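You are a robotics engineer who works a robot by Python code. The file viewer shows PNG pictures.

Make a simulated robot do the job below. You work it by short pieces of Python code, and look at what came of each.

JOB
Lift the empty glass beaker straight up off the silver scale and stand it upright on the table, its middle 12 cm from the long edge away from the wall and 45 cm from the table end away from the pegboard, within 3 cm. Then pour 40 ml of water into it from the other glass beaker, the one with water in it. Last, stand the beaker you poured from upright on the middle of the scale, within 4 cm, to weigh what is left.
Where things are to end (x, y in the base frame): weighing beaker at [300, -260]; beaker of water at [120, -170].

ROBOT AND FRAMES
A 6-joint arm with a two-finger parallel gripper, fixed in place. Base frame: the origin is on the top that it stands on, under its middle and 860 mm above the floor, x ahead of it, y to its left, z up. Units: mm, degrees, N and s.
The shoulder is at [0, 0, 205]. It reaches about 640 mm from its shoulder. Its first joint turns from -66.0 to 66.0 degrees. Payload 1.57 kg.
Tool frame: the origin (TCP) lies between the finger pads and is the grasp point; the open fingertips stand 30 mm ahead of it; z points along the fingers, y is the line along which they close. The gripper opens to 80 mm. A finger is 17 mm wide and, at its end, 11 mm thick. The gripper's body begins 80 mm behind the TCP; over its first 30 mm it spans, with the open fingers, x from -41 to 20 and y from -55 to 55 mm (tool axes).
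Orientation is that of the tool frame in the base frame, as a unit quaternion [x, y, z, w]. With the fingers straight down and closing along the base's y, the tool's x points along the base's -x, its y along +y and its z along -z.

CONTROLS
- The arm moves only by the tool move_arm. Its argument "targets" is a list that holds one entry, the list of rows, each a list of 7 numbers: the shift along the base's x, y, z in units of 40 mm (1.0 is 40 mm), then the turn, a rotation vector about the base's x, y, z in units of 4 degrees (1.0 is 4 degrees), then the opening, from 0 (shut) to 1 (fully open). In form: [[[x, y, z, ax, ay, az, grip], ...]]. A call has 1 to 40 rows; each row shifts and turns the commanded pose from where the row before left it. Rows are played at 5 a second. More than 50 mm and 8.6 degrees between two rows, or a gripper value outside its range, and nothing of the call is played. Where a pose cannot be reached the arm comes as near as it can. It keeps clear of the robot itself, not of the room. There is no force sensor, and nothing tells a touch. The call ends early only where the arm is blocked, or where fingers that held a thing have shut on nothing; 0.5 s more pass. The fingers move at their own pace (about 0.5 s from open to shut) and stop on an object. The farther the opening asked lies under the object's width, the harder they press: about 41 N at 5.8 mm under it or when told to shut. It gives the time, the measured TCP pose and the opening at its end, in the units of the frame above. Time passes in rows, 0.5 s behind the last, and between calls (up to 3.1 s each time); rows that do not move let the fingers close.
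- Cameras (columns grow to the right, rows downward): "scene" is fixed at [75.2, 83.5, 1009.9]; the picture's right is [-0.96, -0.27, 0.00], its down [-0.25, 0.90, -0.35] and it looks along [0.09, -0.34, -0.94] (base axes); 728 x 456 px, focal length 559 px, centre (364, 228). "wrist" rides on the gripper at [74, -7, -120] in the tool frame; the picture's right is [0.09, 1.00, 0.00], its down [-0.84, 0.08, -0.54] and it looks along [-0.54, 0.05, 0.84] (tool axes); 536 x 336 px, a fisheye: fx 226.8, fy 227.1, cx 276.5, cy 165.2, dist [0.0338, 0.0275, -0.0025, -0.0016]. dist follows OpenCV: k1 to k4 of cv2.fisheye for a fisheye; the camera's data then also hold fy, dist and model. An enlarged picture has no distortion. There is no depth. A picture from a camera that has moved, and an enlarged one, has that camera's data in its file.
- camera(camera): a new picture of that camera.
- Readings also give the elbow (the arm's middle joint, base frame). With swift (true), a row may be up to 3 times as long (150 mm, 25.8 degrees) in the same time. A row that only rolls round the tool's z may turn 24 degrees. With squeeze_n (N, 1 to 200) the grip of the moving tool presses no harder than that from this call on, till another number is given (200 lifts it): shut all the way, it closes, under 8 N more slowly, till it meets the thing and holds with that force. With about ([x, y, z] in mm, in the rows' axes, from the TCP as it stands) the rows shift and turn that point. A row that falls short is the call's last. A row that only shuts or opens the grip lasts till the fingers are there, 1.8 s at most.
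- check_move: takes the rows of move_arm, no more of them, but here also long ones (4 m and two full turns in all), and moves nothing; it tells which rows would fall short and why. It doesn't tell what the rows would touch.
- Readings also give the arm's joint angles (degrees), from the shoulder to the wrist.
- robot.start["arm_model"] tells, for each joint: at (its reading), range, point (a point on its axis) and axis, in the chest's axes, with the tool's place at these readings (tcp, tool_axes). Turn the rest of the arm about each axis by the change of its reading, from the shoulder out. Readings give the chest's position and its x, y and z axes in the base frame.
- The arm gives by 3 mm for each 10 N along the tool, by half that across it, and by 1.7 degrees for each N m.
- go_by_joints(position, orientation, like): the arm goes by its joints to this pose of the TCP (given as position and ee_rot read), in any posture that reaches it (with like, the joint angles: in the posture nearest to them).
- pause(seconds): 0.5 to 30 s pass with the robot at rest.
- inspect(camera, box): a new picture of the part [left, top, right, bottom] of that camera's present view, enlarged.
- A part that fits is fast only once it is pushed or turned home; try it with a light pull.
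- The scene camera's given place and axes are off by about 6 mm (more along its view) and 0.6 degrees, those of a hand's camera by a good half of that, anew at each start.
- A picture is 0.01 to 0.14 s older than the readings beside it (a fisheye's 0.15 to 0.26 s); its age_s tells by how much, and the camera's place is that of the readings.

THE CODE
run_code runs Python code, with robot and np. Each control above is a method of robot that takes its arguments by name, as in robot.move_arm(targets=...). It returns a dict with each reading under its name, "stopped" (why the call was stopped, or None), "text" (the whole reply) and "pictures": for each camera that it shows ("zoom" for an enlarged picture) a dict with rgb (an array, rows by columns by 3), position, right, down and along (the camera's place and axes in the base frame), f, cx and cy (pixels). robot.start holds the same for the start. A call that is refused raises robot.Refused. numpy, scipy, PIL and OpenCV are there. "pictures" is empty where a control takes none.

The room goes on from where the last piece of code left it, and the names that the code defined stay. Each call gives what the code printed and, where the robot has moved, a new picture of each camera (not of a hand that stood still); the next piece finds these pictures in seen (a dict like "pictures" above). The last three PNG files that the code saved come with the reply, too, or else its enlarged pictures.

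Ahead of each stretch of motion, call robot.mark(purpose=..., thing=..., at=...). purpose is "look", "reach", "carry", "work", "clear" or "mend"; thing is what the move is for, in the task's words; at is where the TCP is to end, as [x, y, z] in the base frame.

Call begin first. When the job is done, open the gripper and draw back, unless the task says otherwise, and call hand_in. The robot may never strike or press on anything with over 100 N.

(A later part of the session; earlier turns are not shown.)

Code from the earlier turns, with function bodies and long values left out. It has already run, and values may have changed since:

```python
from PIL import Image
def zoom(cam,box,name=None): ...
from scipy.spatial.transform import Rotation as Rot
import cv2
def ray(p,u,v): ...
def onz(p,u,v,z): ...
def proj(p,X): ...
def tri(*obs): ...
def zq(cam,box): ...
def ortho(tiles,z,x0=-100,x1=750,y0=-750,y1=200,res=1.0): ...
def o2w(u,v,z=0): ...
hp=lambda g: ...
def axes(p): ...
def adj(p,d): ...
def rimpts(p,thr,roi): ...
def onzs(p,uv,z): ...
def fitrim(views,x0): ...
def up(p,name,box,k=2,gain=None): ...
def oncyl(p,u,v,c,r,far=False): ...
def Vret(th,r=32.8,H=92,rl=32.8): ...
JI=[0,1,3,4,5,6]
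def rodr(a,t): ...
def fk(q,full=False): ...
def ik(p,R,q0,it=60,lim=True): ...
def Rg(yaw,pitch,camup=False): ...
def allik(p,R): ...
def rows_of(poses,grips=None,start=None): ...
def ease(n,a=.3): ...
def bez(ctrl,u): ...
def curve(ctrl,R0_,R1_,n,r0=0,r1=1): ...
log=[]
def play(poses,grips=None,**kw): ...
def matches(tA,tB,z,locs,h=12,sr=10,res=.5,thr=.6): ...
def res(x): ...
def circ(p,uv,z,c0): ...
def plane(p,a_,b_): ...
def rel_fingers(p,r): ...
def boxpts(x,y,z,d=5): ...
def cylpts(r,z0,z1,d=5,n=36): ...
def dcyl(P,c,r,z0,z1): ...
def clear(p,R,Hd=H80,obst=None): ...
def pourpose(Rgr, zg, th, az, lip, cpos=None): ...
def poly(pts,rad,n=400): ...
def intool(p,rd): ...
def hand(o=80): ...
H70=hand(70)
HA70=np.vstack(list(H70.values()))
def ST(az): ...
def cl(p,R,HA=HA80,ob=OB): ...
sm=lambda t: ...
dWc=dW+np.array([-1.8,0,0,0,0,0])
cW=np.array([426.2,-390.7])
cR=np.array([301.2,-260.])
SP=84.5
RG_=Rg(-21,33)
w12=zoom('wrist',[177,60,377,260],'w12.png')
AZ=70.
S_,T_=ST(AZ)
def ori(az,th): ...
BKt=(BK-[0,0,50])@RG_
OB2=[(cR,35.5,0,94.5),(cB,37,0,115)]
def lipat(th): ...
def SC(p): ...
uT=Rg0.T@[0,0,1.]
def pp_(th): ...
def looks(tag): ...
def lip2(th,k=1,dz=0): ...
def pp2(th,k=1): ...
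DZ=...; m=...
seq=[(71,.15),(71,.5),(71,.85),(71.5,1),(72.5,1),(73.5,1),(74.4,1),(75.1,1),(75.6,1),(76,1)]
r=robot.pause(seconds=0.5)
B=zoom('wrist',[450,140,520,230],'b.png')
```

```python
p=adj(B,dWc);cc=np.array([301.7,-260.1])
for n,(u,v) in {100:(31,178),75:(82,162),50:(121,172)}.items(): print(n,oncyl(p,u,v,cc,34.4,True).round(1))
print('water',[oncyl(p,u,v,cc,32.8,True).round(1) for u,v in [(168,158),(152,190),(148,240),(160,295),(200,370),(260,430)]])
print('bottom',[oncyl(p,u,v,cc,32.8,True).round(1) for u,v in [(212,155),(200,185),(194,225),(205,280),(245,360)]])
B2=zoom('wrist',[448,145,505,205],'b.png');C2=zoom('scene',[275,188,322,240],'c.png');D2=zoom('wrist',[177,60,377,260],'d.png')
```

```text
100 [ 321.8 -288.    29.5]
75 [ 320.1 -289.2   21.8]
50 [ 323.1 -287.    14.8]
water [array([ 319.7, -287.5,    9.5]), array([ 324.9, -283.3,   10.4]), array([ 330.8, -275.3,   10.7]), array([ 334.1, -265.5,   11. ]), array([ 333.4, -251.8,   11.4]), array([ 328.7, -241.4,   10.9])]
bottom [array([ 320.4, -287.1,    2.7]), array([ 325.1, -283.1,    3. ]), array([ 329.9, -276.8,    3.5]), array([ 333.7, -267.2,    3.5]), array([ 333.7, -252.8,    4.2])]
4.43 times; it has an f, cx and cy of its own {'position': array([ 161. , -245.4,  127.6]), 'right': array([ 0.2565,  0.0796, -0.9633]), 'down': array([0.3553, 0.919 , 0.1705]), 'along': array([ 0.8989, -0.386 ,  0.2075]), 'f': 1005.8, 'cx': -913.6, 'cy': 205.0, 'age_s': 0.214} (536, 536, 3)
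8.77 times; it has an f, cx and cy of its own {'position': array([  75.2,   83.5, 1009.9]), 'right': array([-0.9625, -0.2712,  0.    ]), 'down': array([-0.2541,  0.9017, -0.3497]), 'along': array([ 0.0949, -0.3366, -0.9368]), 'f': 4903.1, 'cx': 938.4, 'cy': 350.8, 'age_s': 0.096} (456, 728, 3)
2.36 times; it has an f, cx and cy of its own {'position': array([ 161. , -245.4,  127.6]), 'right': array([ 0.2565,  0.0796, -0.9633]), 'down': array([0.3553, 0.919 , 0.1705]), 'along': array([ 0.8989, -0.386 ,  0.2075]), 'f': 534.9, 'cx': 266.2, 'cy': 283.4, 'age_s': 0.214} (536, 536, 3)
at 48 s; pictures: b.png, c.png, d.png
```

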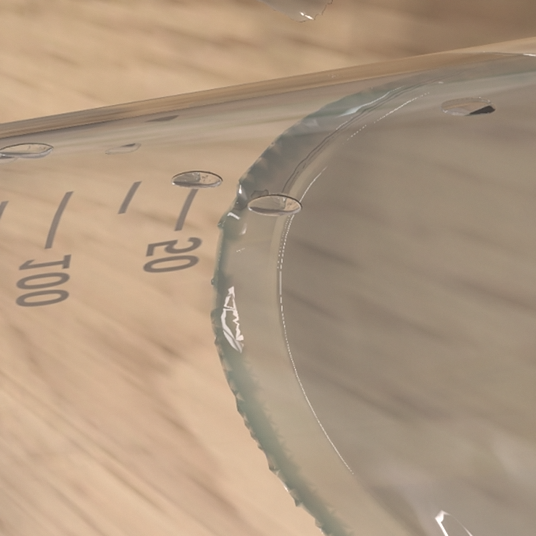

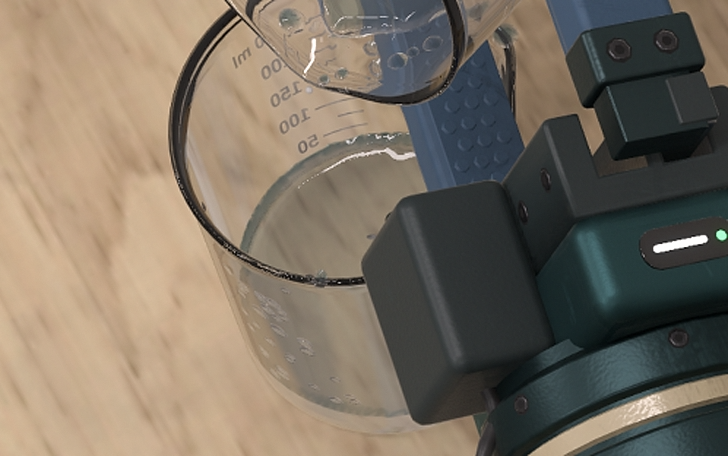

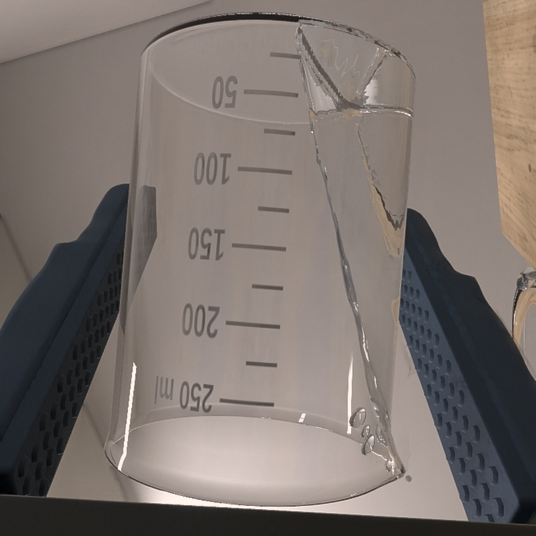

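```python
p=adj(w12,dWc)
nL,cL=plane(p,(138,90),(116,420));nR,cR_=plane(p,(415,90),(388,410))
c0=np.r_[cW,50];sL,sR=np.sign(nL@c0-cL),np.sign(nR@c0-cR_);cS=np.linalg.solve([nL,nR,[0,0,1]],[cL+sL*34.2,cR_+sR*34.2,50])[:2];print(cS)
mz={n:oncyl(p,u,v,cS,34.3)[2] for n,(u,v) in {25:(286,55),50:(280,93),100:(275,171),150:(268,247),200:(262,325),250:(255,403)}.items()};co=np.polyfit(list(mz),list(mz.values()),1);print(mz,co,'r',np.sqrt(1000/co[0]/np.pi))
print('start',(oncyl(p,280,130.5,cS,32.8)[2]-co[1])/co[0],(oncyl(p,300,192,cS,32.8,True)[2]-co[1])/co[0])
sp=np.array([np.cos(np.radians(SP)),np.sin(np.radians(SP))])
def vsrc(pts,th):
    for u,v in pts:
        X=oncyl(p,u,v,cS,32.8);s_=(X[:2]-cS)@sp;H=X[2]-co[1]+(32.8-s_)*np.tan(np.radians(th));print(X.round(1),round(H,1),round(Vret(th,H=H),1))
vsrc([(298,27),(318,150),(345,265),(372,385)],75.8)
ps_=SC(C2)
for n,(u,v) in {100:(335,104),75:(350,113),50:(345,128)}.items(): print(n,oncyl(ps_,u,v,cc,34.4,True).round(1))
print([oncyl(ps_,u,v,cc,32.8,True).round(1) for u,v in [(360,135),(320,149),(280,177),(252,213)]],oncyl(ps_,370,416,cc,32.8).round(1))
pb=adj(B2,dWc)
for n,(u,v) in {100:(59,220),75:(130,197),50:(186,210)}.items(): print(n,oncyl(pb,u,v,cc,34.4,True).round(1))
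print([oncyl(pb,u,v,cc,32.8,True).round(1) for u,v in [(290,127),(245,175),(220,228),(212,310),(238,405)]])
```

```text
[ 426.97493749 -392.76732274]
{25: np.float64(9.112810161026538), 50: np.float64(16.628082162179837), 100: np.float64(31.894809857099176), 150: np.float64(46.767534644369285), 200: np.float64(61.97433959378489), 250: np.float64(77.15681503452745)} [0.30223908 1.54985084] r 32.45261928257315
start 72.5791720830803 72.63453444450803
[ 397.1 -379.3    2.6] 89.2 38.1
[ 400.  -374.1   26.4] 91.2 40.2
[ 405.6 -367.9   48.8] 87.1 35.9
[ 416.3 -361.8   74.3] 84.4 33.4
100 [ 320.9 -288.6   29.4]
75 [ 318.8 -290.    22.7]
50 [ 320.5 -288.9   15.6]
[array([ 317.3, -289. ,   13.5]), array([ 324.8, -283.4,   13.7]), array([ 331.2, -274.5,   14.4]), array([ 334.2, -264.4,   15.5])] [ 296.4 -227.7    9.3]
100 [ 322.  -287.9   29.5]
75 [ 320.1 -289.2   21.8]
50 [ 323.1 -287.1   14.6]
[array([ 309.1, -292.1,   10.2]), array([ 317.1, -289.1,   11. ]), array([ 323.9, -284.2,   11.4]), array([ 331. , -274.8,   11.9]), array([ 334.4, -262.4,   12.1])]
at 48 s; pictures: none, as the robot has not moved
```

```python
seq=[(76.15,.97),(76.35,.93),(76.55,.89),(76.75,.86),(76.95,.84),(77.1,.83)]
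robot.mark(purpose='work',thing='beaker of water',at=pp2(*seq[-1])[0].tolist())
r=play([pp2(*t) for t in seq],0.0)
R1=Rot.from_quat(r['ee_rot']).as_matrix();print('tilt',np.degrees(np.arccos((R1@uT)[2])),np.degrees(np.arccos((Rot.from_quat(log[-2]['ee_rot']).as_matrix()@uT)[2])))
A=zoom('wrist',[310,150,470,280],'a.png');C=zoom('scene',[270,175,345,245],'c.png')
```

```text
t: 49.0
position: [283.3, -306.2, 157.4]
ee_rot: [-0.087, 0.667, -0.66, 0.336]
opening: 69.6
joint angles: [28.7, 51.2, 0.0, 126.1, 26.8, -93.1, -71.7]
elbow: [166.5, -91.0, 331.1]
joints allow a turn about the tool's z of: [240.0, -100.0]
chest position: [-0.5, -0.5, 204.7]
chest axes: [[1.0, 0.0, 0.0], [0.0, 1.0, 0.0], [0.0, 0.0, 1.0]] | stopped: None
cmd [ 283.8 -306.4  156. ] fk [ 283.5 -306.2  156.8] rot err [ 0.18 -0.17  0.14]
tilt 76.94040232919205 75.76706095346697
2.27 times; it has an f, cx and cy of its own {'position': array([ 159.1, -248.8,  126. ]), 'right': array([ 0.2553,  0.063 , -0.9648]), 'down': array([0.3559, 0.9217, 0.1544]), 'along': array([ 0.899 , -0.3828,  0.2129]), 'f': 514.8, 'cx': -76.9, 'cy': 108.2, 'age_s': 0.226} (536, 536, 3)
6.51 times; it has an f, cx and cy of its own {'position': array([  75.2,   83.5, 1009.9]), 'right': array([-0.9625, -0.2712,  0.    ]), 'down': array([-0.2541,  0.9017, -0.3497]), 'along': array([ 0.0949, -0.3366, -0.9368]), 'f': 3642.3, 'cx': 732.1, 'cy': 345.3, 'age_s': 0.09} (456, 728, 3)
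at 49 s; pictures: scene, wrist, a.png, c.png
```

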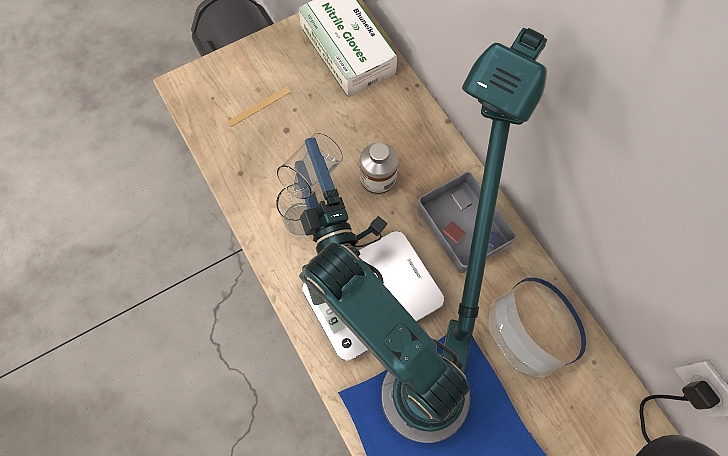

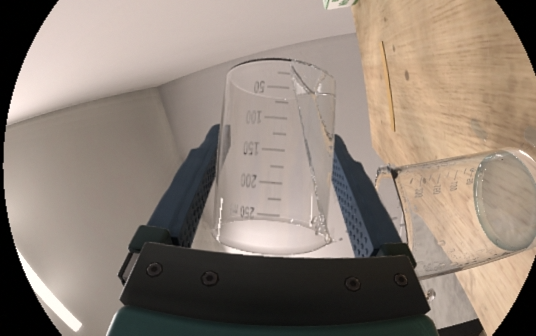

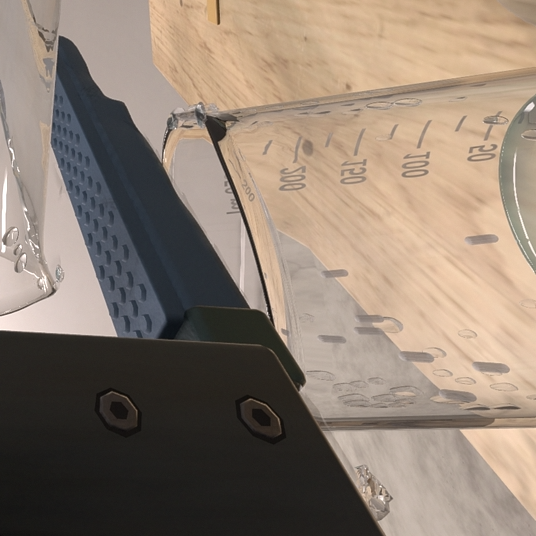

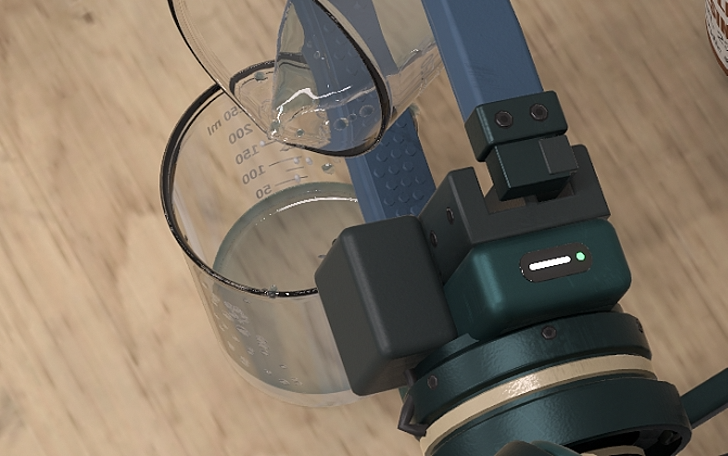

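```python
B2=zoom('wrist',[448,152,505,212],'b.png');C2=zoom('scene',[275,188,322,240],'c.png');D2=zoom('wrist',[177,60,377,260],'d.png')
```

```text
4.38 times; it has an f, cx and cy of its own {'position': array([ 159.1, -248.6,  126. ]), 'right': array([ 0.2552,  0.0631, -0.9649]), 'down': array([0.3559, 0.9217, 0.1544]), 'along': array([ 0.899 , -0.3828,  0.2127]), 'f': 993.8, 'cx': -903.3, 'cy': 161.6, 'age_s': 0.224} (536, 536, 3)
8.77 times; it has an f, cx and cy of its own {'position': array([  75.2,   83.5, 1009.9]), 'right': array([-0.9625, -0.2712,  0.    ]), 'down': array([-0.2541,  0.9017, -0.3497]), 'along': array([ 0.0949, -0.3366, -0.9368]), 'f': 4903.1, 'cx': 938.4, 'cy': 350.8, 'age_s': 0.082} (456, 728, 3)
2.36 times; it has an f, cx and cy of its own {'position': array([ 159.1, -248.6,  126. ]), 'right': array([ 0.2552,  0.0631, -0.9649]), 'down': array([0.3559, 0.9217, 0.1545]), 'along': array([ 0.899 , -0.3828,  0.2128]), 'f': 534.9, 'cx': 266.2, 'cy': 283.4, 'age_s': 0.207} (536, 536, 3)
at 53 s; pictures: b.png, c.png, d.png
```

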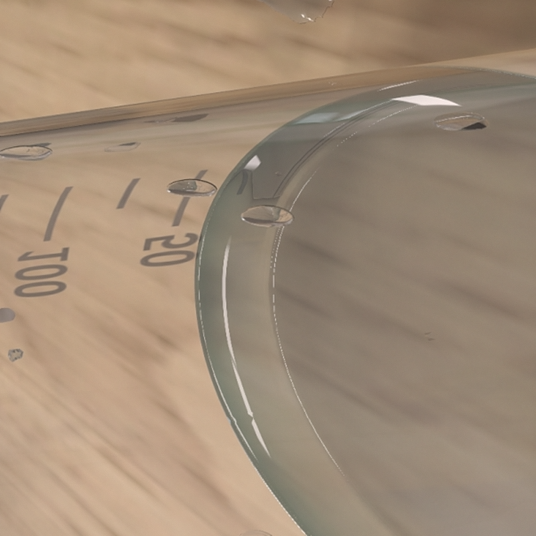

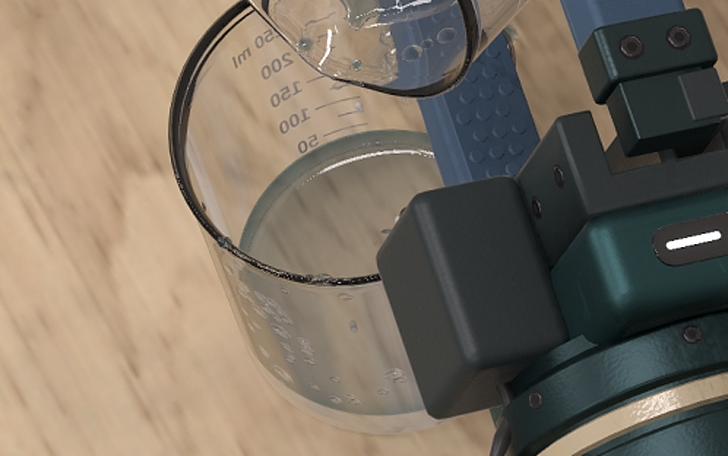

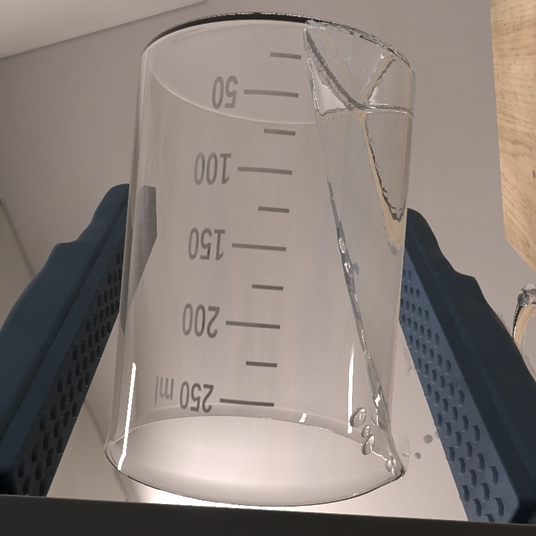

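```python
pb=adj(B2,dWc)
m_=[oncyl(pb,u,v,cc,34.0,True)[2] for u,v in [(58,214),(128,193),(183,210)]];z50=np.mean([m_[0]-14.8,m_[1]-7.4,m_[2]])
print('receiver ml',[round(50+(oncyl(pb,u,v,cc,32.8,True)[2]-z50)/.296,1) for u,v in [(260,143),(225,180),(203,225),(195,290)]])
p=adj(w12,dWc);vsrc([(304,30),(323,150),(347,270),(376,390)],76.9)
pS=np.array([120.,-169,68.]);YF=-112.;AZF=SP+(YF+21)
ps=[]
ths=[76,73.5,69.5,64.5,58.5,52]
for t in ths:
    L=np.r_[cR,np.interp(t,[52,58.5,66,72,77.1],[148,142,136,132,129.3])]+.83*(14*S_+5.5*T_)-12*S_-5*T_-S_*np.interp(t,[52,64,77],[8,1,0]);ps.append(pourpose(RG_,50,t,AZ,L)[:2])
pU=np.array([245,-296,172.]);AZU=52.;p0_=ps[-1][0]
for t,e in zip([45,38,31,24,17,11,6,2.5,.6,0],[.08,.19,.32,.46,.6,.73,.85,.94,.99,1]):
    ps.append((p0_+(pU-p0_)*np.array([e,e,min(1,e*1.3)]),ori(AZ+(AZU-AZ)*e**1.5,t)))
q=np.array(log[-1]['joint angles'])[JI];m=[]
for P,Q in ps:
    q,e=ik(P,Q,q);m.append(cl(P,Q,HA70,OB2)+cl(P,Q,BKt,OB2));print(P.round(),q.round(),round(e,1),m[-1])
t_=robot.check_move(targets=[rows_of(ps,0.0)])['text'];print(t_)
if t_.startswith('every') and np.min(m)>=5:
    robot.mark(purpose='work',thing='beaker of water',at=pU.tolist())
    r=play(ps,0.0)
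    D2=zoom('wrist',[177,40,377,240],'d.png');C2=zoom('scene',[255,160,375,260],'c.png')
```

```text
receiver ml [np.float64(39.7), np.float64(42.4), np.float64(43.7), np.float64(44.0)]
[ 397.6 -378.2    3.1] 92.3 36.8
[ 400.6 -373.2   26.2] 92.8 37.3
[ 406.1 -367.5   49.7] 89.6 34.2
[ 418.6 -361.    75.7] 82.8 28.3
[ 284. -307.  156.] [ 29.  51. 126.  27. -92. -71.] 0.0 [7, 90, 87, 28, 45, 110]
[ 283. -308.  155.] [ 29.  50. 126.  27. -90. -70.] 0.0 [7, 90, 89, 27, 44, 107]
[ 283. -310.  154.] [ 29.  47. 127.  27. -86. -67.] 0.0 [9, 90, 92, 27, 42, 103]
[ 282. -312.  153.] [ 30.  45. 128.  27. -81. -64.] 0.0 [10, 90, 97, 26, 40, 99]
[ 280. -316.  152.] [ 31.  41. 128.  25. -75. -60.] 0.0 [11, 87, 99, 26, 36, 96]
[ 279. -320.  151.] [ 33.  38. 128.  24. -67. -56.] 0.0 [14, 80, 100, 28, 33, 93]
[ 276. -318.  153.] [ 34.  33. 129.  23. -60. -52.] 0.0 [19, 76, 105, 26, 32, 93]
[ 272. -316.  156.] [ 35.  28. 129.  24. -52. -48.] 0.0 [24, 71, 112, 24, 32, 95]
[ 268. -312.  160.] [ 35.  24. 128.  25. -43. -44.] 0.0 [27, 65, 119, 21, 33, 99]
[ 263. -309.  164.] [ 36.  20. 127.  28. -35. -41.] 0.0 [32, 60, 126, 17, 34, 104]
[ 259. -306.  167.] [ 37.  17. 126.  32. -28. -40.] 0.0 [39, 55, 133, 17, 36, 109]
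[ 254. -303.  171.] [ 38.  14. 124.  37. -21. -40.] 0.0 [45, 51, 140, 21, 38, 115]
[ 250. -300.  172.] [ 39.  12. 122.  44. -17. -42.] 0.0 [50, 48, 144, 24, 41, 119]
[ 247. -297.  172.] [ 40.  11. 121.  49. -15. -44.] 0.0 [52, 45, 146, 26, 43, 121]
[ 245. -296.  172.] [ 41.  11. 121.  53. -14. -46.] 0.0 [53, 44, 148, 27, 44, 122]
[ 245. -296.  172.] [ 41.  11. 121.  53. -13. -46.] 0.0 [54, 44, 148, 28, 45, 122]
every row is in reach
t: 59.5
position: [245.2, -296.1, 173.7]
ee_rot: [0.395, 0.785, -0.215, 0.426]
opening: 69.6
joint angles: [41.0, 10.4, 0.0, 120.3, 56.2, -12.6, -48.7]
elbow: [46.6, -37.4, 422.7]
joints allow a turn about the tool's z of: [220.0, -130.0]
chest position: [-0.5, -0.5, 204.7]
chest axes: [[1.0, 0.0, 0.0], [0.0, 1.0, 0.0], [0.0, 0.0, 1.0]] | stopped: None
cmd [ 245. -296.  172.] fk [ 245.9 -295.   173.8] rot err [-0.04  0.04  0.05]
2.29 times; it has an f, cx and cy of its own {'position': array([ 157.4, -185.1,  177.6]), 'right': array([ 0.7705,  0.6326, -0.0776]), 'down': array([0.0631, 0.0454, 0.9969]), 'along': array([ 0.6343, -0.7731, -0.0049]), 'f': 519.4, 'cx': 266.3, 'cy': 341.6, 'age_s': 0.218} (536, 536, 3)
4.56 times; it has an f, cx and cy of its own {'position': array([  75.2,   83.5, 1009.9]), 'right': array([-0.9625, -0.2712,  0.    ]), 'down': array([-0.2541,  0.9017, -0.3497]), 'along': array([ 0.0949, -0.3366, -0.9368]), 'f': 2549.6, 'cx': 587.4, 'cy': 310.1, 'age_s': 0.066} (456, 728, 3)
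at 59 s; pictures: scene, wrist, d.png, c.png
```

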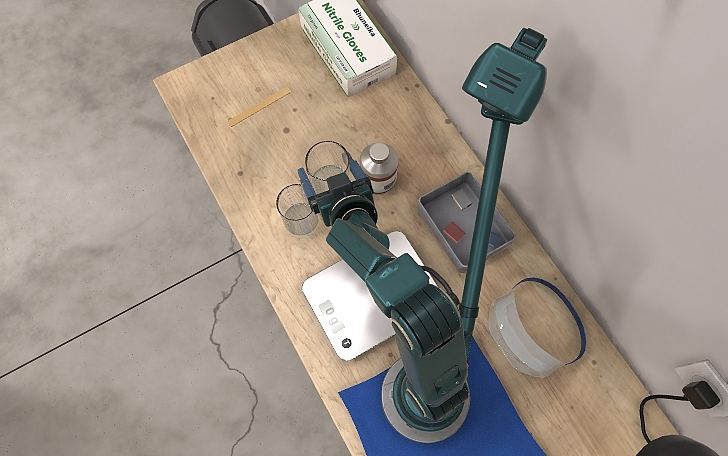

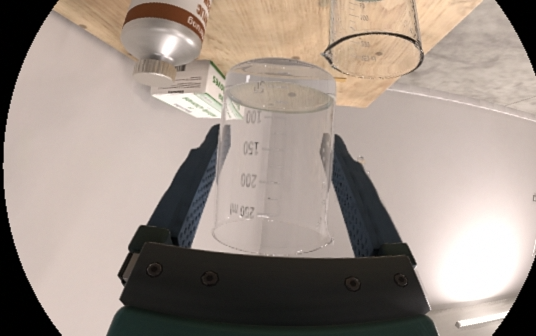

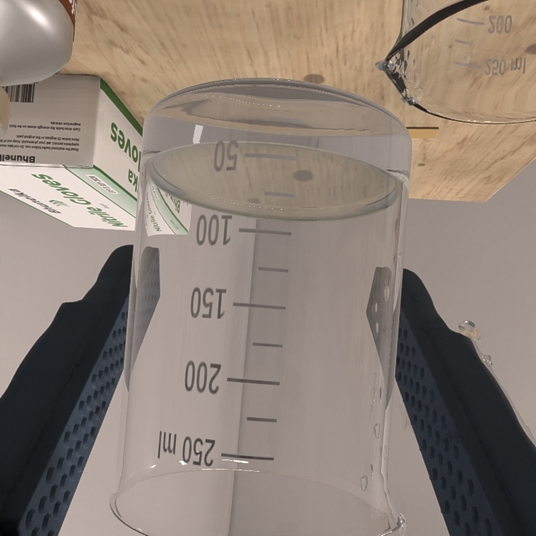

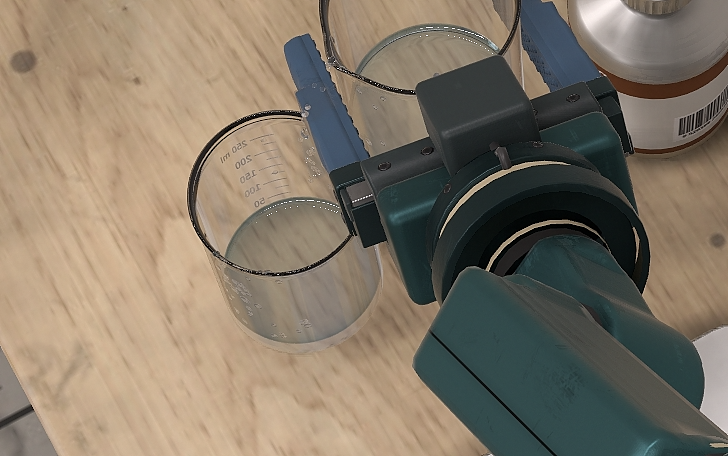

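```python
D3=zoom('wrist',[177,60,377,260],'d.png');D4=zoom('wrist',[215,45,345,125],'e.png');C3=zoom('scene',[268,190,332,242],'c.png')
```

```text
2.36 times; it has an f, cx and cy of its own {'position': array([ 157.4, -185.1,  177.6]), 'right': array([ 0.7705,  0.6326, -0.0776]), 'down': array([0.0631, 0.0454, 0.9969]), 'along': array([ 0.6343, -0.7731, -0.0049]), 'f': 534.9, 'cx': 266.2, 'cy': 283.4, 'age_s': 0.218} (536, 536, 3)
3.68 times; it has an f, cx and cy of its own {'position': array([ 157.4, -185.1,  177.6]), 'right': array([ 0.7705,  0.6326, -0.0776]), 'down': array([0.0631, 0.0454, 0.9969]), 'along': array([ 0.6343, -0.7731, -0.0049]), 'f': 835.2, 'cx': 252.8, 'cy': 590.4, 'age_s': 0.218} (536, 536, 3)
8.77 times; it has an f, cx and cy of its own {'position': array([  75.2,   83.5, 1009.9]), 'right': array([-0.9625, -0.2712,  0.    ]), 'down': array([-0.2541,  0.9017, -0.3497]), 'along': array([ 0.0949, -0.3366, -0.9368]), 'f': 4903.1, 'cx': 925.2, 'cy': 333.2, 'age_s': 0.066} (456, 728, 3)
at 59 s; pictures: d.png, e.png, c.png
```

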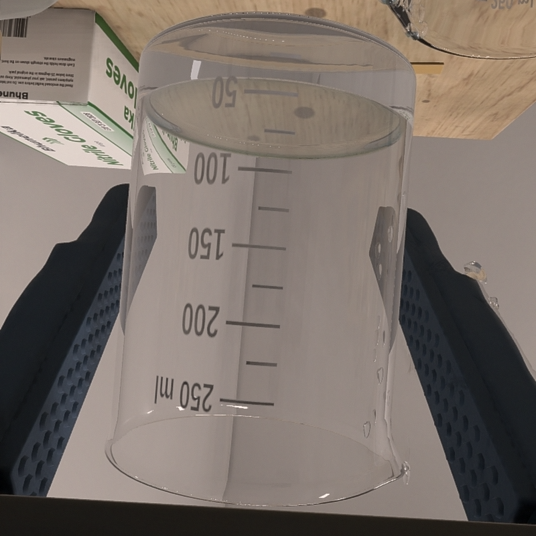

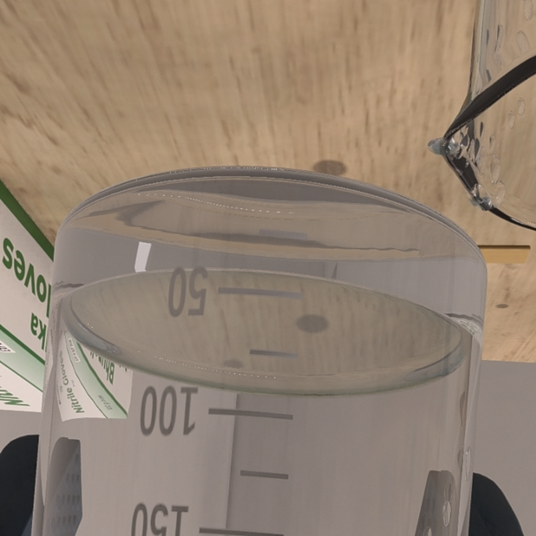

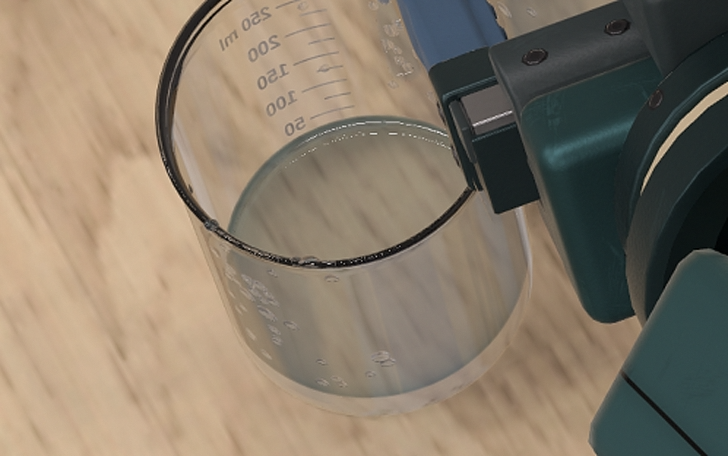

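```python
p=adj(w12,dWc)
print('source ml',(oncyl(p,280,79,cS,32.8)[2]-co[1])/co[0],(oncyl(p,300,158.5,cS,32.8,True)[2]-co[1])/co[0])
ps_=SC(C3)
uv=rimpts(C3,45,(150,0,478,272));uv=uv[~((uv[:,0]>240)&(uv[:,1]<195))];cr=circ(ps_,uv,93.5,cR);print(cr)
for n,(u,v) in {200:(310,29),150:(318,57),100:(325,85),75:(338,95),50:(335,110)}.items(): print(n,oncyl(ps_,u,v,cr[:2],34.4,True).round(1))
print('far',[oncyl(ps_,u,v,cr[:2],32.8,True).round(1) for u,v in [(375,115),(340,120),(300,138),(260,171)]],'near',[oncyl(ps_,u,v,cr[:2],32.8).round(1) for u,v in [(370,398),(420,389),(470,359)]],'foot',oncyl(ps_,375,418,cr[:2],34.3))
up(C3,'c.png',(200,80,550,430),3,True)
```

```text
source ml 38.90820957996876 37.26425203984488
[ 302.10710462 -259.96960237   34.21818344]
200 [ 320.  -289.4   59.2]
150 [ 320.1 -289.3   44.5]
100 [ 320.4 -289.1   29.4]
75 [ 318.6 -290.2   22.6]
50 [ 320.  -289.4   15.1]
far [array([ 311.6, -291.4,   12.8]), array([ 318.7, -288.2,   12.8]), array([ 326.2, -282.2,   11.9]), array([ 332.4, -272.4,   11.7])] near [array([ 293.5, -228.3,   10. ]), array([ 283.5, -233. ,   10.5]), array([ 274.7, -241.9,   11.9])] foot [ 292.97475411 -226.90768812    1.19105527]
at 59 s; pictures: c.png
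```

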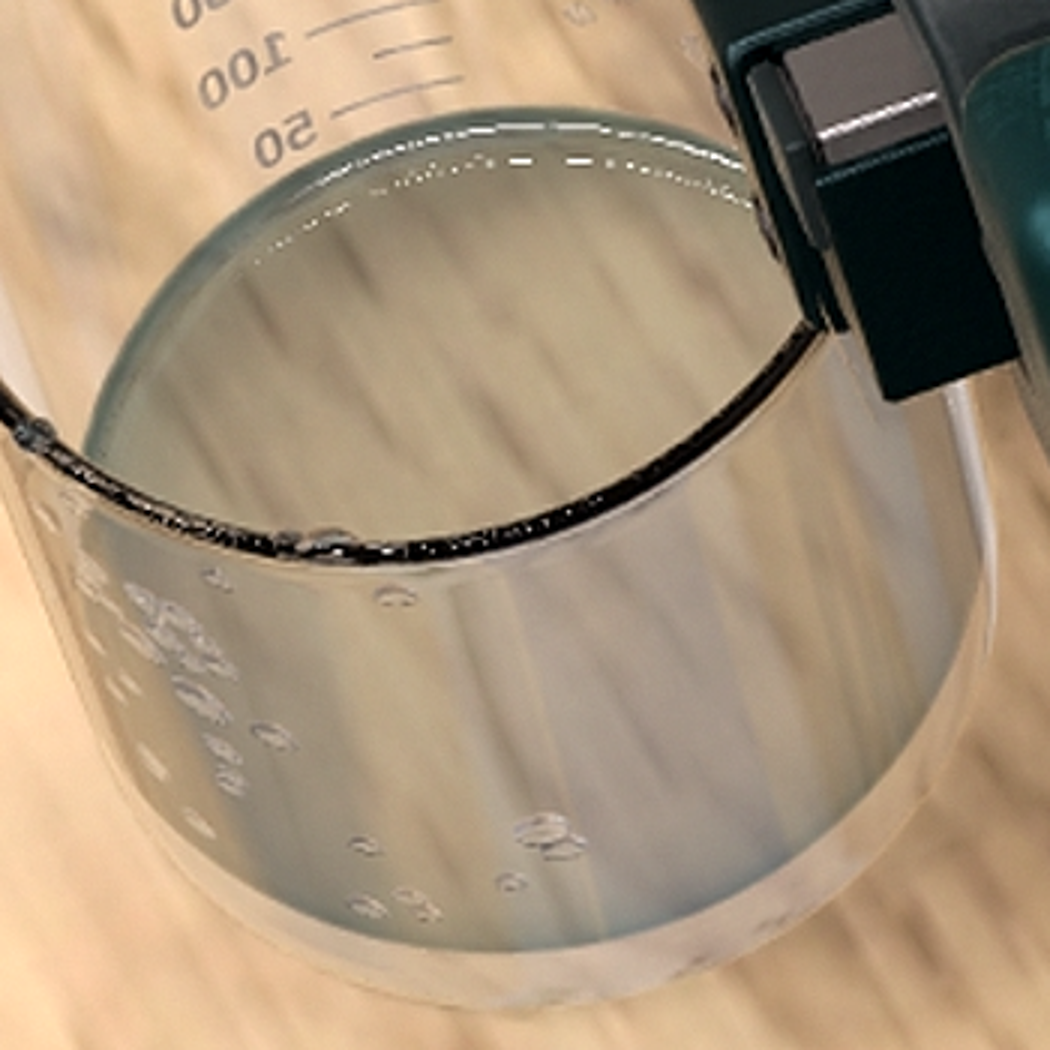

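```python
def lip3(t): return np.r_[cR,np.interp(t,[52,58.5,66,72,77.1,80],[148,142,136,132,129.3,128.3])]+.83*(14*S_+5.5*T_)-12*S_-5*T_-S_*np.interp(t,[52,64,77],[8,1,0])
pp3=lambda t:pourpose(RG_,50,t,AZ,lip3(t))[:2]
ps=[]
for t,e in list(zip([45,38,31,24,17,11,6,2.5,.6],[.08,.19,.32,.46,.6,.73,.85,.94,.99]))[::-1]:
    ps.append((p0_+(pU-p0_)*np.array([e,e,min(1,e*1.3)]),ori(AZ+(AZU-AZ)*e**1.5,t)))
ps+=[pp3(t) for t in [52,57.5,62,65.6,68.4,70.6,72.3,73.6,74.6,75.4,76.0,76.5,76.9,77.25,77.55,77.85,78.1,78.35,78.55,78.7]]
m=[cl(P,Q,HA70,OB2)+cl(P,Q,BKt,OB2) for P,Q in ps];print(np.min(m,0))
t_=robot.check_move(targets=[rows_of(ps,0.0)])['text'];print(t_)
if t_.startswith('every') and np.min(m)>=5:
    robot.mark(purpose='work',thing='beaker of water',at=ps[-1][0].tolist())
    r=play(ps,0.0)
    print('tilt',np.degrees(np.arccos((Rot.from_quat(r['ee_rot']).as_matrix()@uT)[2])))
    A=zoom('wrist',[310,150,470,280],'a.png');B2=zoom('wrist',[448,158,505,218],'b.png');C=zoom('scene',[270,175,345,245],'c.png')
```

```text
[ 6 44 85 17 32 93]
every row is in reach
t: 65.7
position: [283.1, -306.5, 157.5]
ee_rot: [0.095, -0.658, 0.669, -0.331]
opening: 69.6
joint angles: [28.9, 52.1, 0.0, 125.7, 26.5, -94.6, -73.0]
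elbow: [169.5, -91.6, 325.7]
joints allow a turn about the tool's z of: [240.0, -90.0]
chest position: [-0.5, -0.5, 204.7]
chest axes: [[1.0, 0.0, 0.0], [0.0, 1.0, 0.0], [0.0, 0.0, 1.0]] | stopped: None
cmd [ 284.1 -305.7  156.8] fk [ 283.5 -306.5  157.6] rot err [-0.04 -0.16  0.12]
tilt 78.75167332455116
2.27 times; it has an f, cx and cy of its own {'position': array([ 158.4, -250.3,  127.9]), 'right': array([ 0.246 ,  0.0309, -0.9688]), 'down': array([0.3605, 0.9249, 0.1209]), 'along': array([ 0.8998, -0.379 ,  0.2163]), 'f': 514.8, 'cx': -76.9, 'cy': 108.2, 'age_s': 0.219} (536, 536, 3)
4.32 times; it has an f, cx and cy of its own {'position': array([ 158.3, -250.4,  127.9]), 'right': array([ 0.2462,  0.0306, -0.9687]), 'down': array([0.3605, 0.9249, 0.1207]), 'along': array([ 0.8997, -0.379 ,  0.2166]), 'f': 980.1, 'cx': -889.8, 'cy': 125.5, 'age_s': 0.226} (536, 536, 3)
6.51 times; it has an f, cx and cy of its own {'position': array([  75.2,   83.5, 1009.9]), 'right': array([-0.9625, -0.2712,  0.    ]), 'down': array([-0.2541,  0.9017, -0.3497]), 'along': array([ 0.0949, -0.3366, -0.9368]), 'f': 3642.3, 'cx': 732.1, 'cy': 345.3, 'age_s': 0.077} (456, 728, 3)
at 66 s; pictures: scene, wrist, a.png, b.png, c.png
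```

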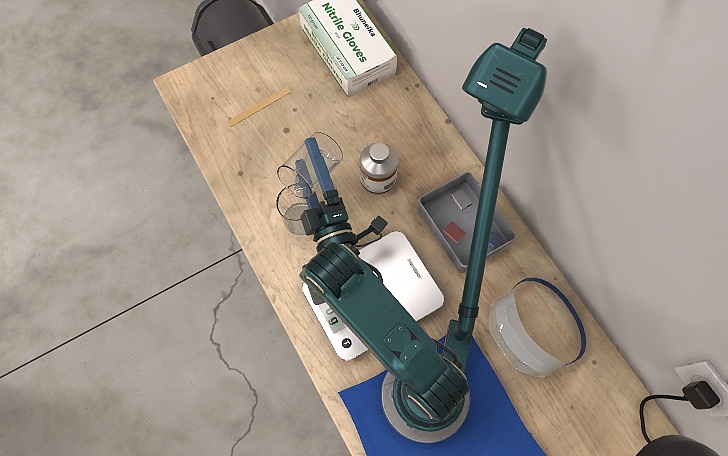

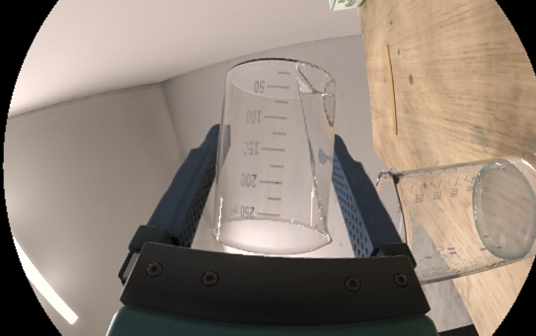

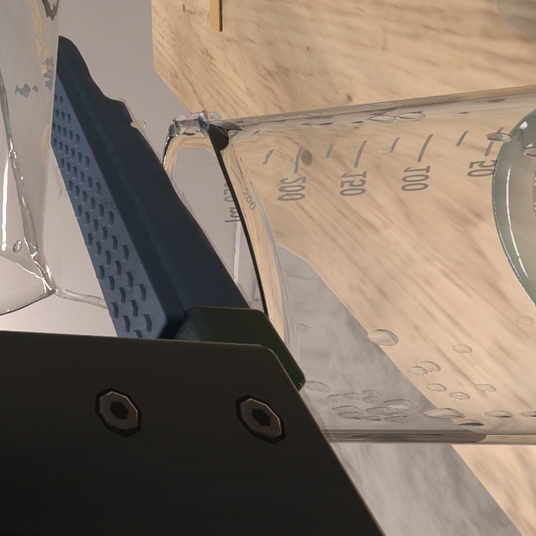

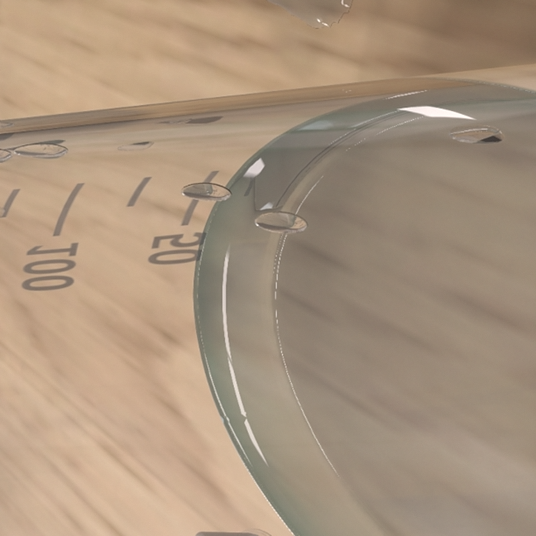

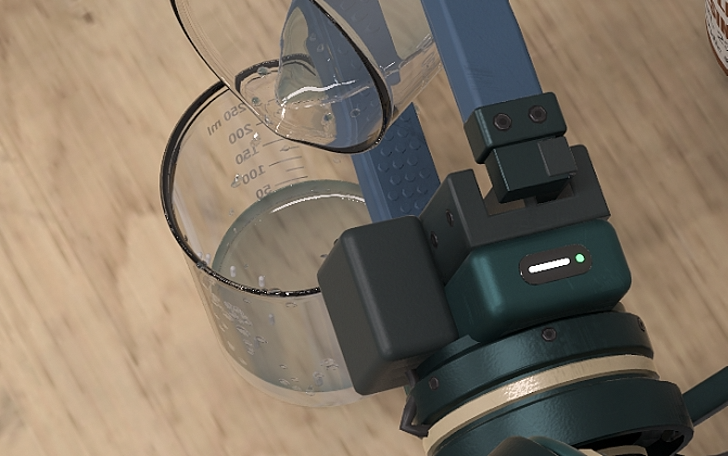

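```python
Bprev=pb
B3=zoom('wrist',[448,158,505,218],'b.png');C4=zoom('scene',[268,190,332,242],'c.png')
def unwrap(p,c,r_,far,a0,a1,z0=-2,z1=36,k=14):
    an=np.radians(np.linspace(a0,a1,int(abs(a1-a0)*np.pi/180*r_*k)));zs=np.linspace(z1,z0,int((z1-z0)*k));A_,Z_=np.meshgrid(an,zs)
    P=np.stack([c[0]+r_*np.cos(A_).ravel(),c[1]+r_*np.sin(A_).ravel(),Z_.ravel()],1);uv=proj(p,P).reshape(A_.shape+(2,)).astype(np.float32)
    return cv2.remap(p['rgb'],uv[...,0]-.5,uv[...,1]-.5,cv2.INTER_CUBIC)
Image.fromarray(np.hstack([unwrap(Bprev,cc,32.8,True,-65,-15),unwrap(adj(B3,dWc),cc,32.8,True,-65,-15)])).save('u.png')
```

```text
4.32 times; it has an f, cx and cy of its own {'position': array([ 158.4, -250.3,  128. ]), 'right': array([ 0.2465,  0.0303, -0.9686]), 'down': array([0.3603, 0.925 , 0.1206]), 'along': array([ 0.8997, -0.3787,  0.2171]), 'f': 980.1, 'cx': -889.8, 'cy': 125.5, 'age_s': 0.234} (536, 536, 3)
8.77 times; it has an f, cx and cy of its own {'position': array([  75.2,   83.5, 1009.9]), 'right': array([-0.9625, -0.2712,  0.    ]), 'down': array([-0.2541,  0.9017, -0.3497]), 'along': array([ 0.0949, -0.3366, -0.9368]), 'f': 4903.1, 'cx': 925.2, 'cy': 333.2, 'age_s': 0.086} (456, 728, 3)
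at 69 s; pictures: b.png, c.png, u.png
```

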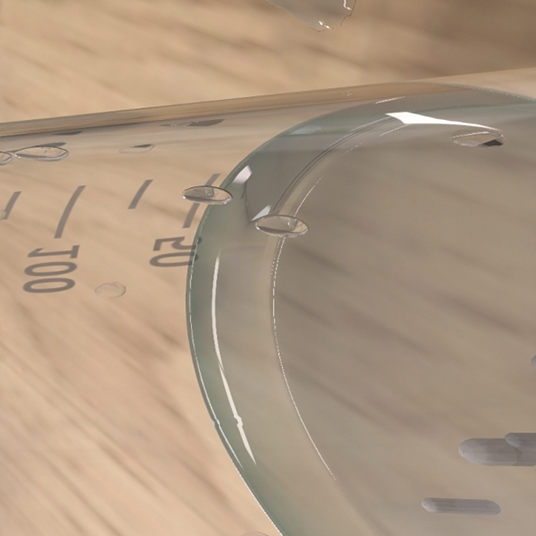

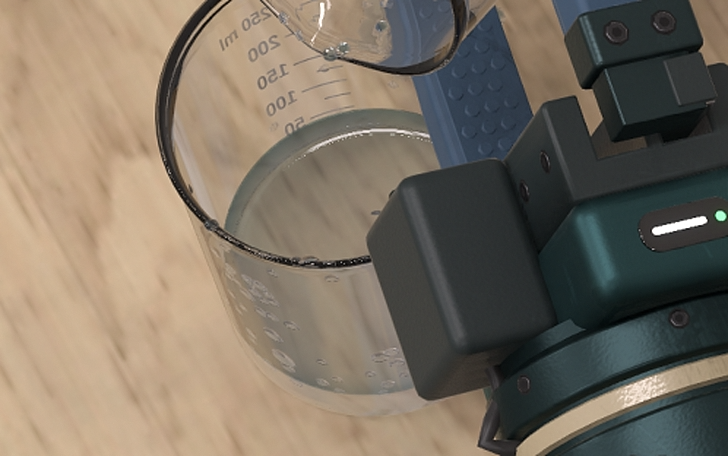

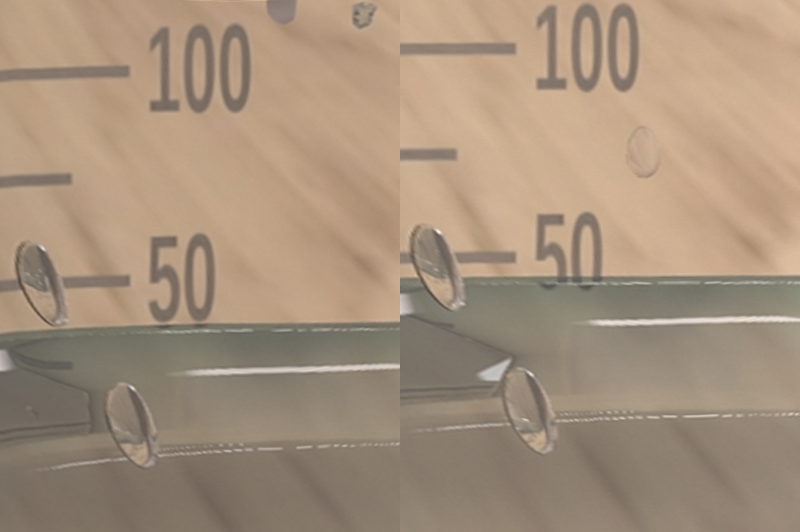

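```python
ps=[pp3(t) for t in [77.6,75,71,65.5,59,52]]
p0_=ps[-1][0];pE=np.array([120,-169,75.])
f=poly([p0_,[240,-292,178],[120,-169,135],pE],[(25,50),(70,38)])
n=25;v=np.minimum(np.interp(np.arange(n),[0,9],[.22,1]),np.interp(np.arange(n),[15,20,24],[1,.45,.05]));es=np.cumsum(v)/v.sum()
tt=np.r_[[45.5,39.5,34,28.5,23.5,18.5,14,10,6.5,3.5,1.5,.4],np.zeros(n-12)];aa=np.r_[ease(21,.3),np.ones(n-21)]
ps+=[(f(e),ori(AZ+(AZF-AZ)*a_,t)) for e,t,a_ in zip(es,tt,aa)]
q=np.array(log[-1]['joint angles'])[JI];m=[];er=[]
for P,Q in ps:
    q,e=ik(P,Q,q);er.append(e);m.append(cl(P,Q,HA70,OB2)+cl(P,Q,BKt,OB2));print(P.round(),q.round(),round(e,1),m[-1])
t_=robot.check_move(targets=[rows_of(ps,0.0)])['text'];print(t_)
if t_.startswith('every') and np.min(m)>=5 and np.min(m[6:])>=12 and max(er)<.5:
    robot.mark(purpose='carry',thing='beaker of water',at=[120,-169,68])
    r=play(ps,0.0)
    D5=zoom('wrist',[177,60,377,260],'d.png');C5=zoom('scene',[250,150,390,260],'c.png');E5=zoom('scene',[290,220,450,370],'e.png')
```

```text
[ 284. -306.  156.] [ 29.  52. 126.  27. -94. -72.] 0.0 [6, 90, 86, 28, 46, 111]
[ 283. -307.  155.] [ 29.  50. 126.  27. -91. -71.] 0.0 [7, 90, 88, 28, 45, 109]
[ 283. -309.  154.] [ 29.  48. 127.  27. -88. -68.] 0.0 [8, 90, 91, 27, 43, 105]
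[ 282. -311.  153.] [ 30.  45. 127.  27. -82. -65.] 0.0 [10, 90, 96, 26, 41, 100]
[ 280. -316.  152.] [ 31.  42. 128.  25. -75. -61.] 0.0 [11, 87, 98, 26, 37, 96]
[ 279. -320.  151.] [ 33.  38. 128.  24. -67. -56.] 0.0 [14, 80, 100, 28, 33, 93]
[ 276. -318.  153.] [ 34.  33. 129.  23. -60. -52.] 0.0 [19, 77, 105, 26, 32, 93]
[ 273. -316.  156.] [ 35.  29. 129.  22. -54. -48.] 0.0 [22, 72, 110, 25, 32, 95]
[ 268. -312.  159.] [ 35.  25. 129.  25. -47. -46.] 0.0 [25, 67, 117, 23, 32, 98]
[ 262. -308.  163.] [ 35.  21. 128.  30. -41. -45.] 0.0 [29, 62, 123, 20, 33, 102]
[ 255. -303.  167.] [ 34.  18. 127.  40. -35. -49.] 0.0 [35, 58, 130, 20, 35, 108]
[ 247. -296.  171.] [ 33.  15. 125.  52. -31. -55.] 0.0 [41, 55, 135, 21, 37, 112]
[ 238. -288.  172.] [ 33.  12. 124.  64. -30. -60.] 0.0 [45, 53, 139, 24, 40, 115]
[ 228. -279.  171.] [ 32.  10. 125.  73. -31. -63.] 0.0 [46, 54, 141, 26, 45, 116]
[ 217. -268.  169.] [ 30.   8. 127.  81. -34. -63.] 0.0 [46, 59, 141, 29, 53, 116]
[ 205. -256.  165.] [ 27.   7. 129.  86. -38. -60.] 0.0 [46, 70, 139, 34, 63, 113]
[ 194. -244.  161.] [ 24.   6. 130.  91. -42. -57.] 0.0 [48, 82, 136, 43, 75, 110]
[ 182. -233.  157.] [ 21.   6. 131.  95. -48. -53.] 0.0 [53, 95, 133, 54, 86, 107]
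[ 171. -221.  153.] [ 17.   7. 132. 100. -53. -50.] 0.0 [61, 111, 129, 66, 98, 103]
[ 159. -209.  149.] [ 14.   9. 132. 104. -58. -47.] 0.0 [72, 117, 125, 80, 111, 99]
[ 148. -198.  143.] [ 11.  11. 132. 109. -62. -43.] 0.0 [84, 123, 119, 95, 124, 93]
[ 138. -187.  135.] [  9.  14. 132. 113. -65. -38.] 0.0 [96, 128, 112, 109, 136, 85]
[ 129. -178.  126.] [  8.  17. 131. 115. -67. -34.] 0.0 [107, 134, 103, 120, 146, 76]
[ 124. -173.  116.] [  7.  21. 131. 117. -67. -30.] 0.0 [115, 139, 92, 128, 153, 66]
[ 121. -170.  106.] [  7.  24. 131. 118. -66. -27.] 0.0 [118, 141, 82, 131, 157, 56]
[ 120. -169.   96.] [  6.  27. 131. 117. -65. -24.] 0.0 [117, 142, 72, 132, 157, 46]
[ 120. -169.   89.] [  6.  29. 130. 116. -64. -22.] 0.0 [117, 142, 65, 132, 157, 39]
[ 120. -169.   83.] [  6.  31. 130. 116. -64. -20.] 0.0 [117, 142, 59, 132, 157, 33]
[ 120. -169.   78.] [  6.  33. 130. 115. -63. -19.] 0.0 [117, 142, 54, 132, 157, 28]
[ 120. -169.   76.] [  6.  33. 130. 115. -63. -18.] 0.0 [117, 142, 52, 132, 157, 26]
[ 120. -169.   75.] [  6.  34. 130. 115. -63. -18.] 0.0 [117, 142, 51, 132, 157, 25]
every row is in reach
t: 77.4
position: [120.3, -170.1, 75.3]
ee_rot: [0.728, 0.494, -0.395, 0.266]
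opening: 69.6
joint angles: [6.0, 33.8, 0.0, 130.2, 114.8, -62.7, -17.7]
elbow: [142.4, -17.3, 383.3]
joints allow a turn about the tool's z of: [190.0, -150.0]
chest position: [-0.5, -0.5, 204.7]
chest axes: [[1.0, 0.0, 0.0], [0.0, 1.0, 0.0], [0.0, 0.0, 1.0]] | stopped: None
cmd [ 120. -169.   75.] fk [ 119.6 -169.    74.8] rot err [0.2  0.1  0.23]
2.36 times; it has an f, cx and cy of its own {'position': array([166.7, -34.5,  78.8]), 'right': array([ 0.9431, -0.3219, -0.0832]), 'down': array([ 0.0768, -0.0323,  0.9965]), 'along': array([-0.3236, -0.9462, -0.0057]), 'f': 534.9, 'cx': 266.2, 'cy': 283.4, 'age_s': 0.226} (536, 536, 3)
4.15 times; it has an f, cx and cy of its own {'position': array([  75.2,   83.5, 1009.9]), 'right': array([-0.9625, -0.2712,  0.    ]), 'down': array([-0.2541,  0.9017, -0.3497]), 'along': array([ 0.0949, -0.3366, -0.9368]), 'f': 2317.8, 'cx': 546.4, 'cy': 323.3, 'age_s': 0.075} (456, 728, 3)
3.04 times; it has an f, cx and cy of its own {'position': array([  75.2,   83.5, 1009.9]), 'right': array([-0.9625, -0.2712,  0.    ]), 'down': array([-0.2541,  0.9017, -0.3497]), 'along': array([ 0.0949, -0.3366, -0.9368]), 'f': 1699.7, 'cx': 345.8, 'cy': 24.3, 'age_s': 0.075} (456, 728, 3)
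at 77 s; pictures: scene, wrist, d.png, c.png, e.png
```

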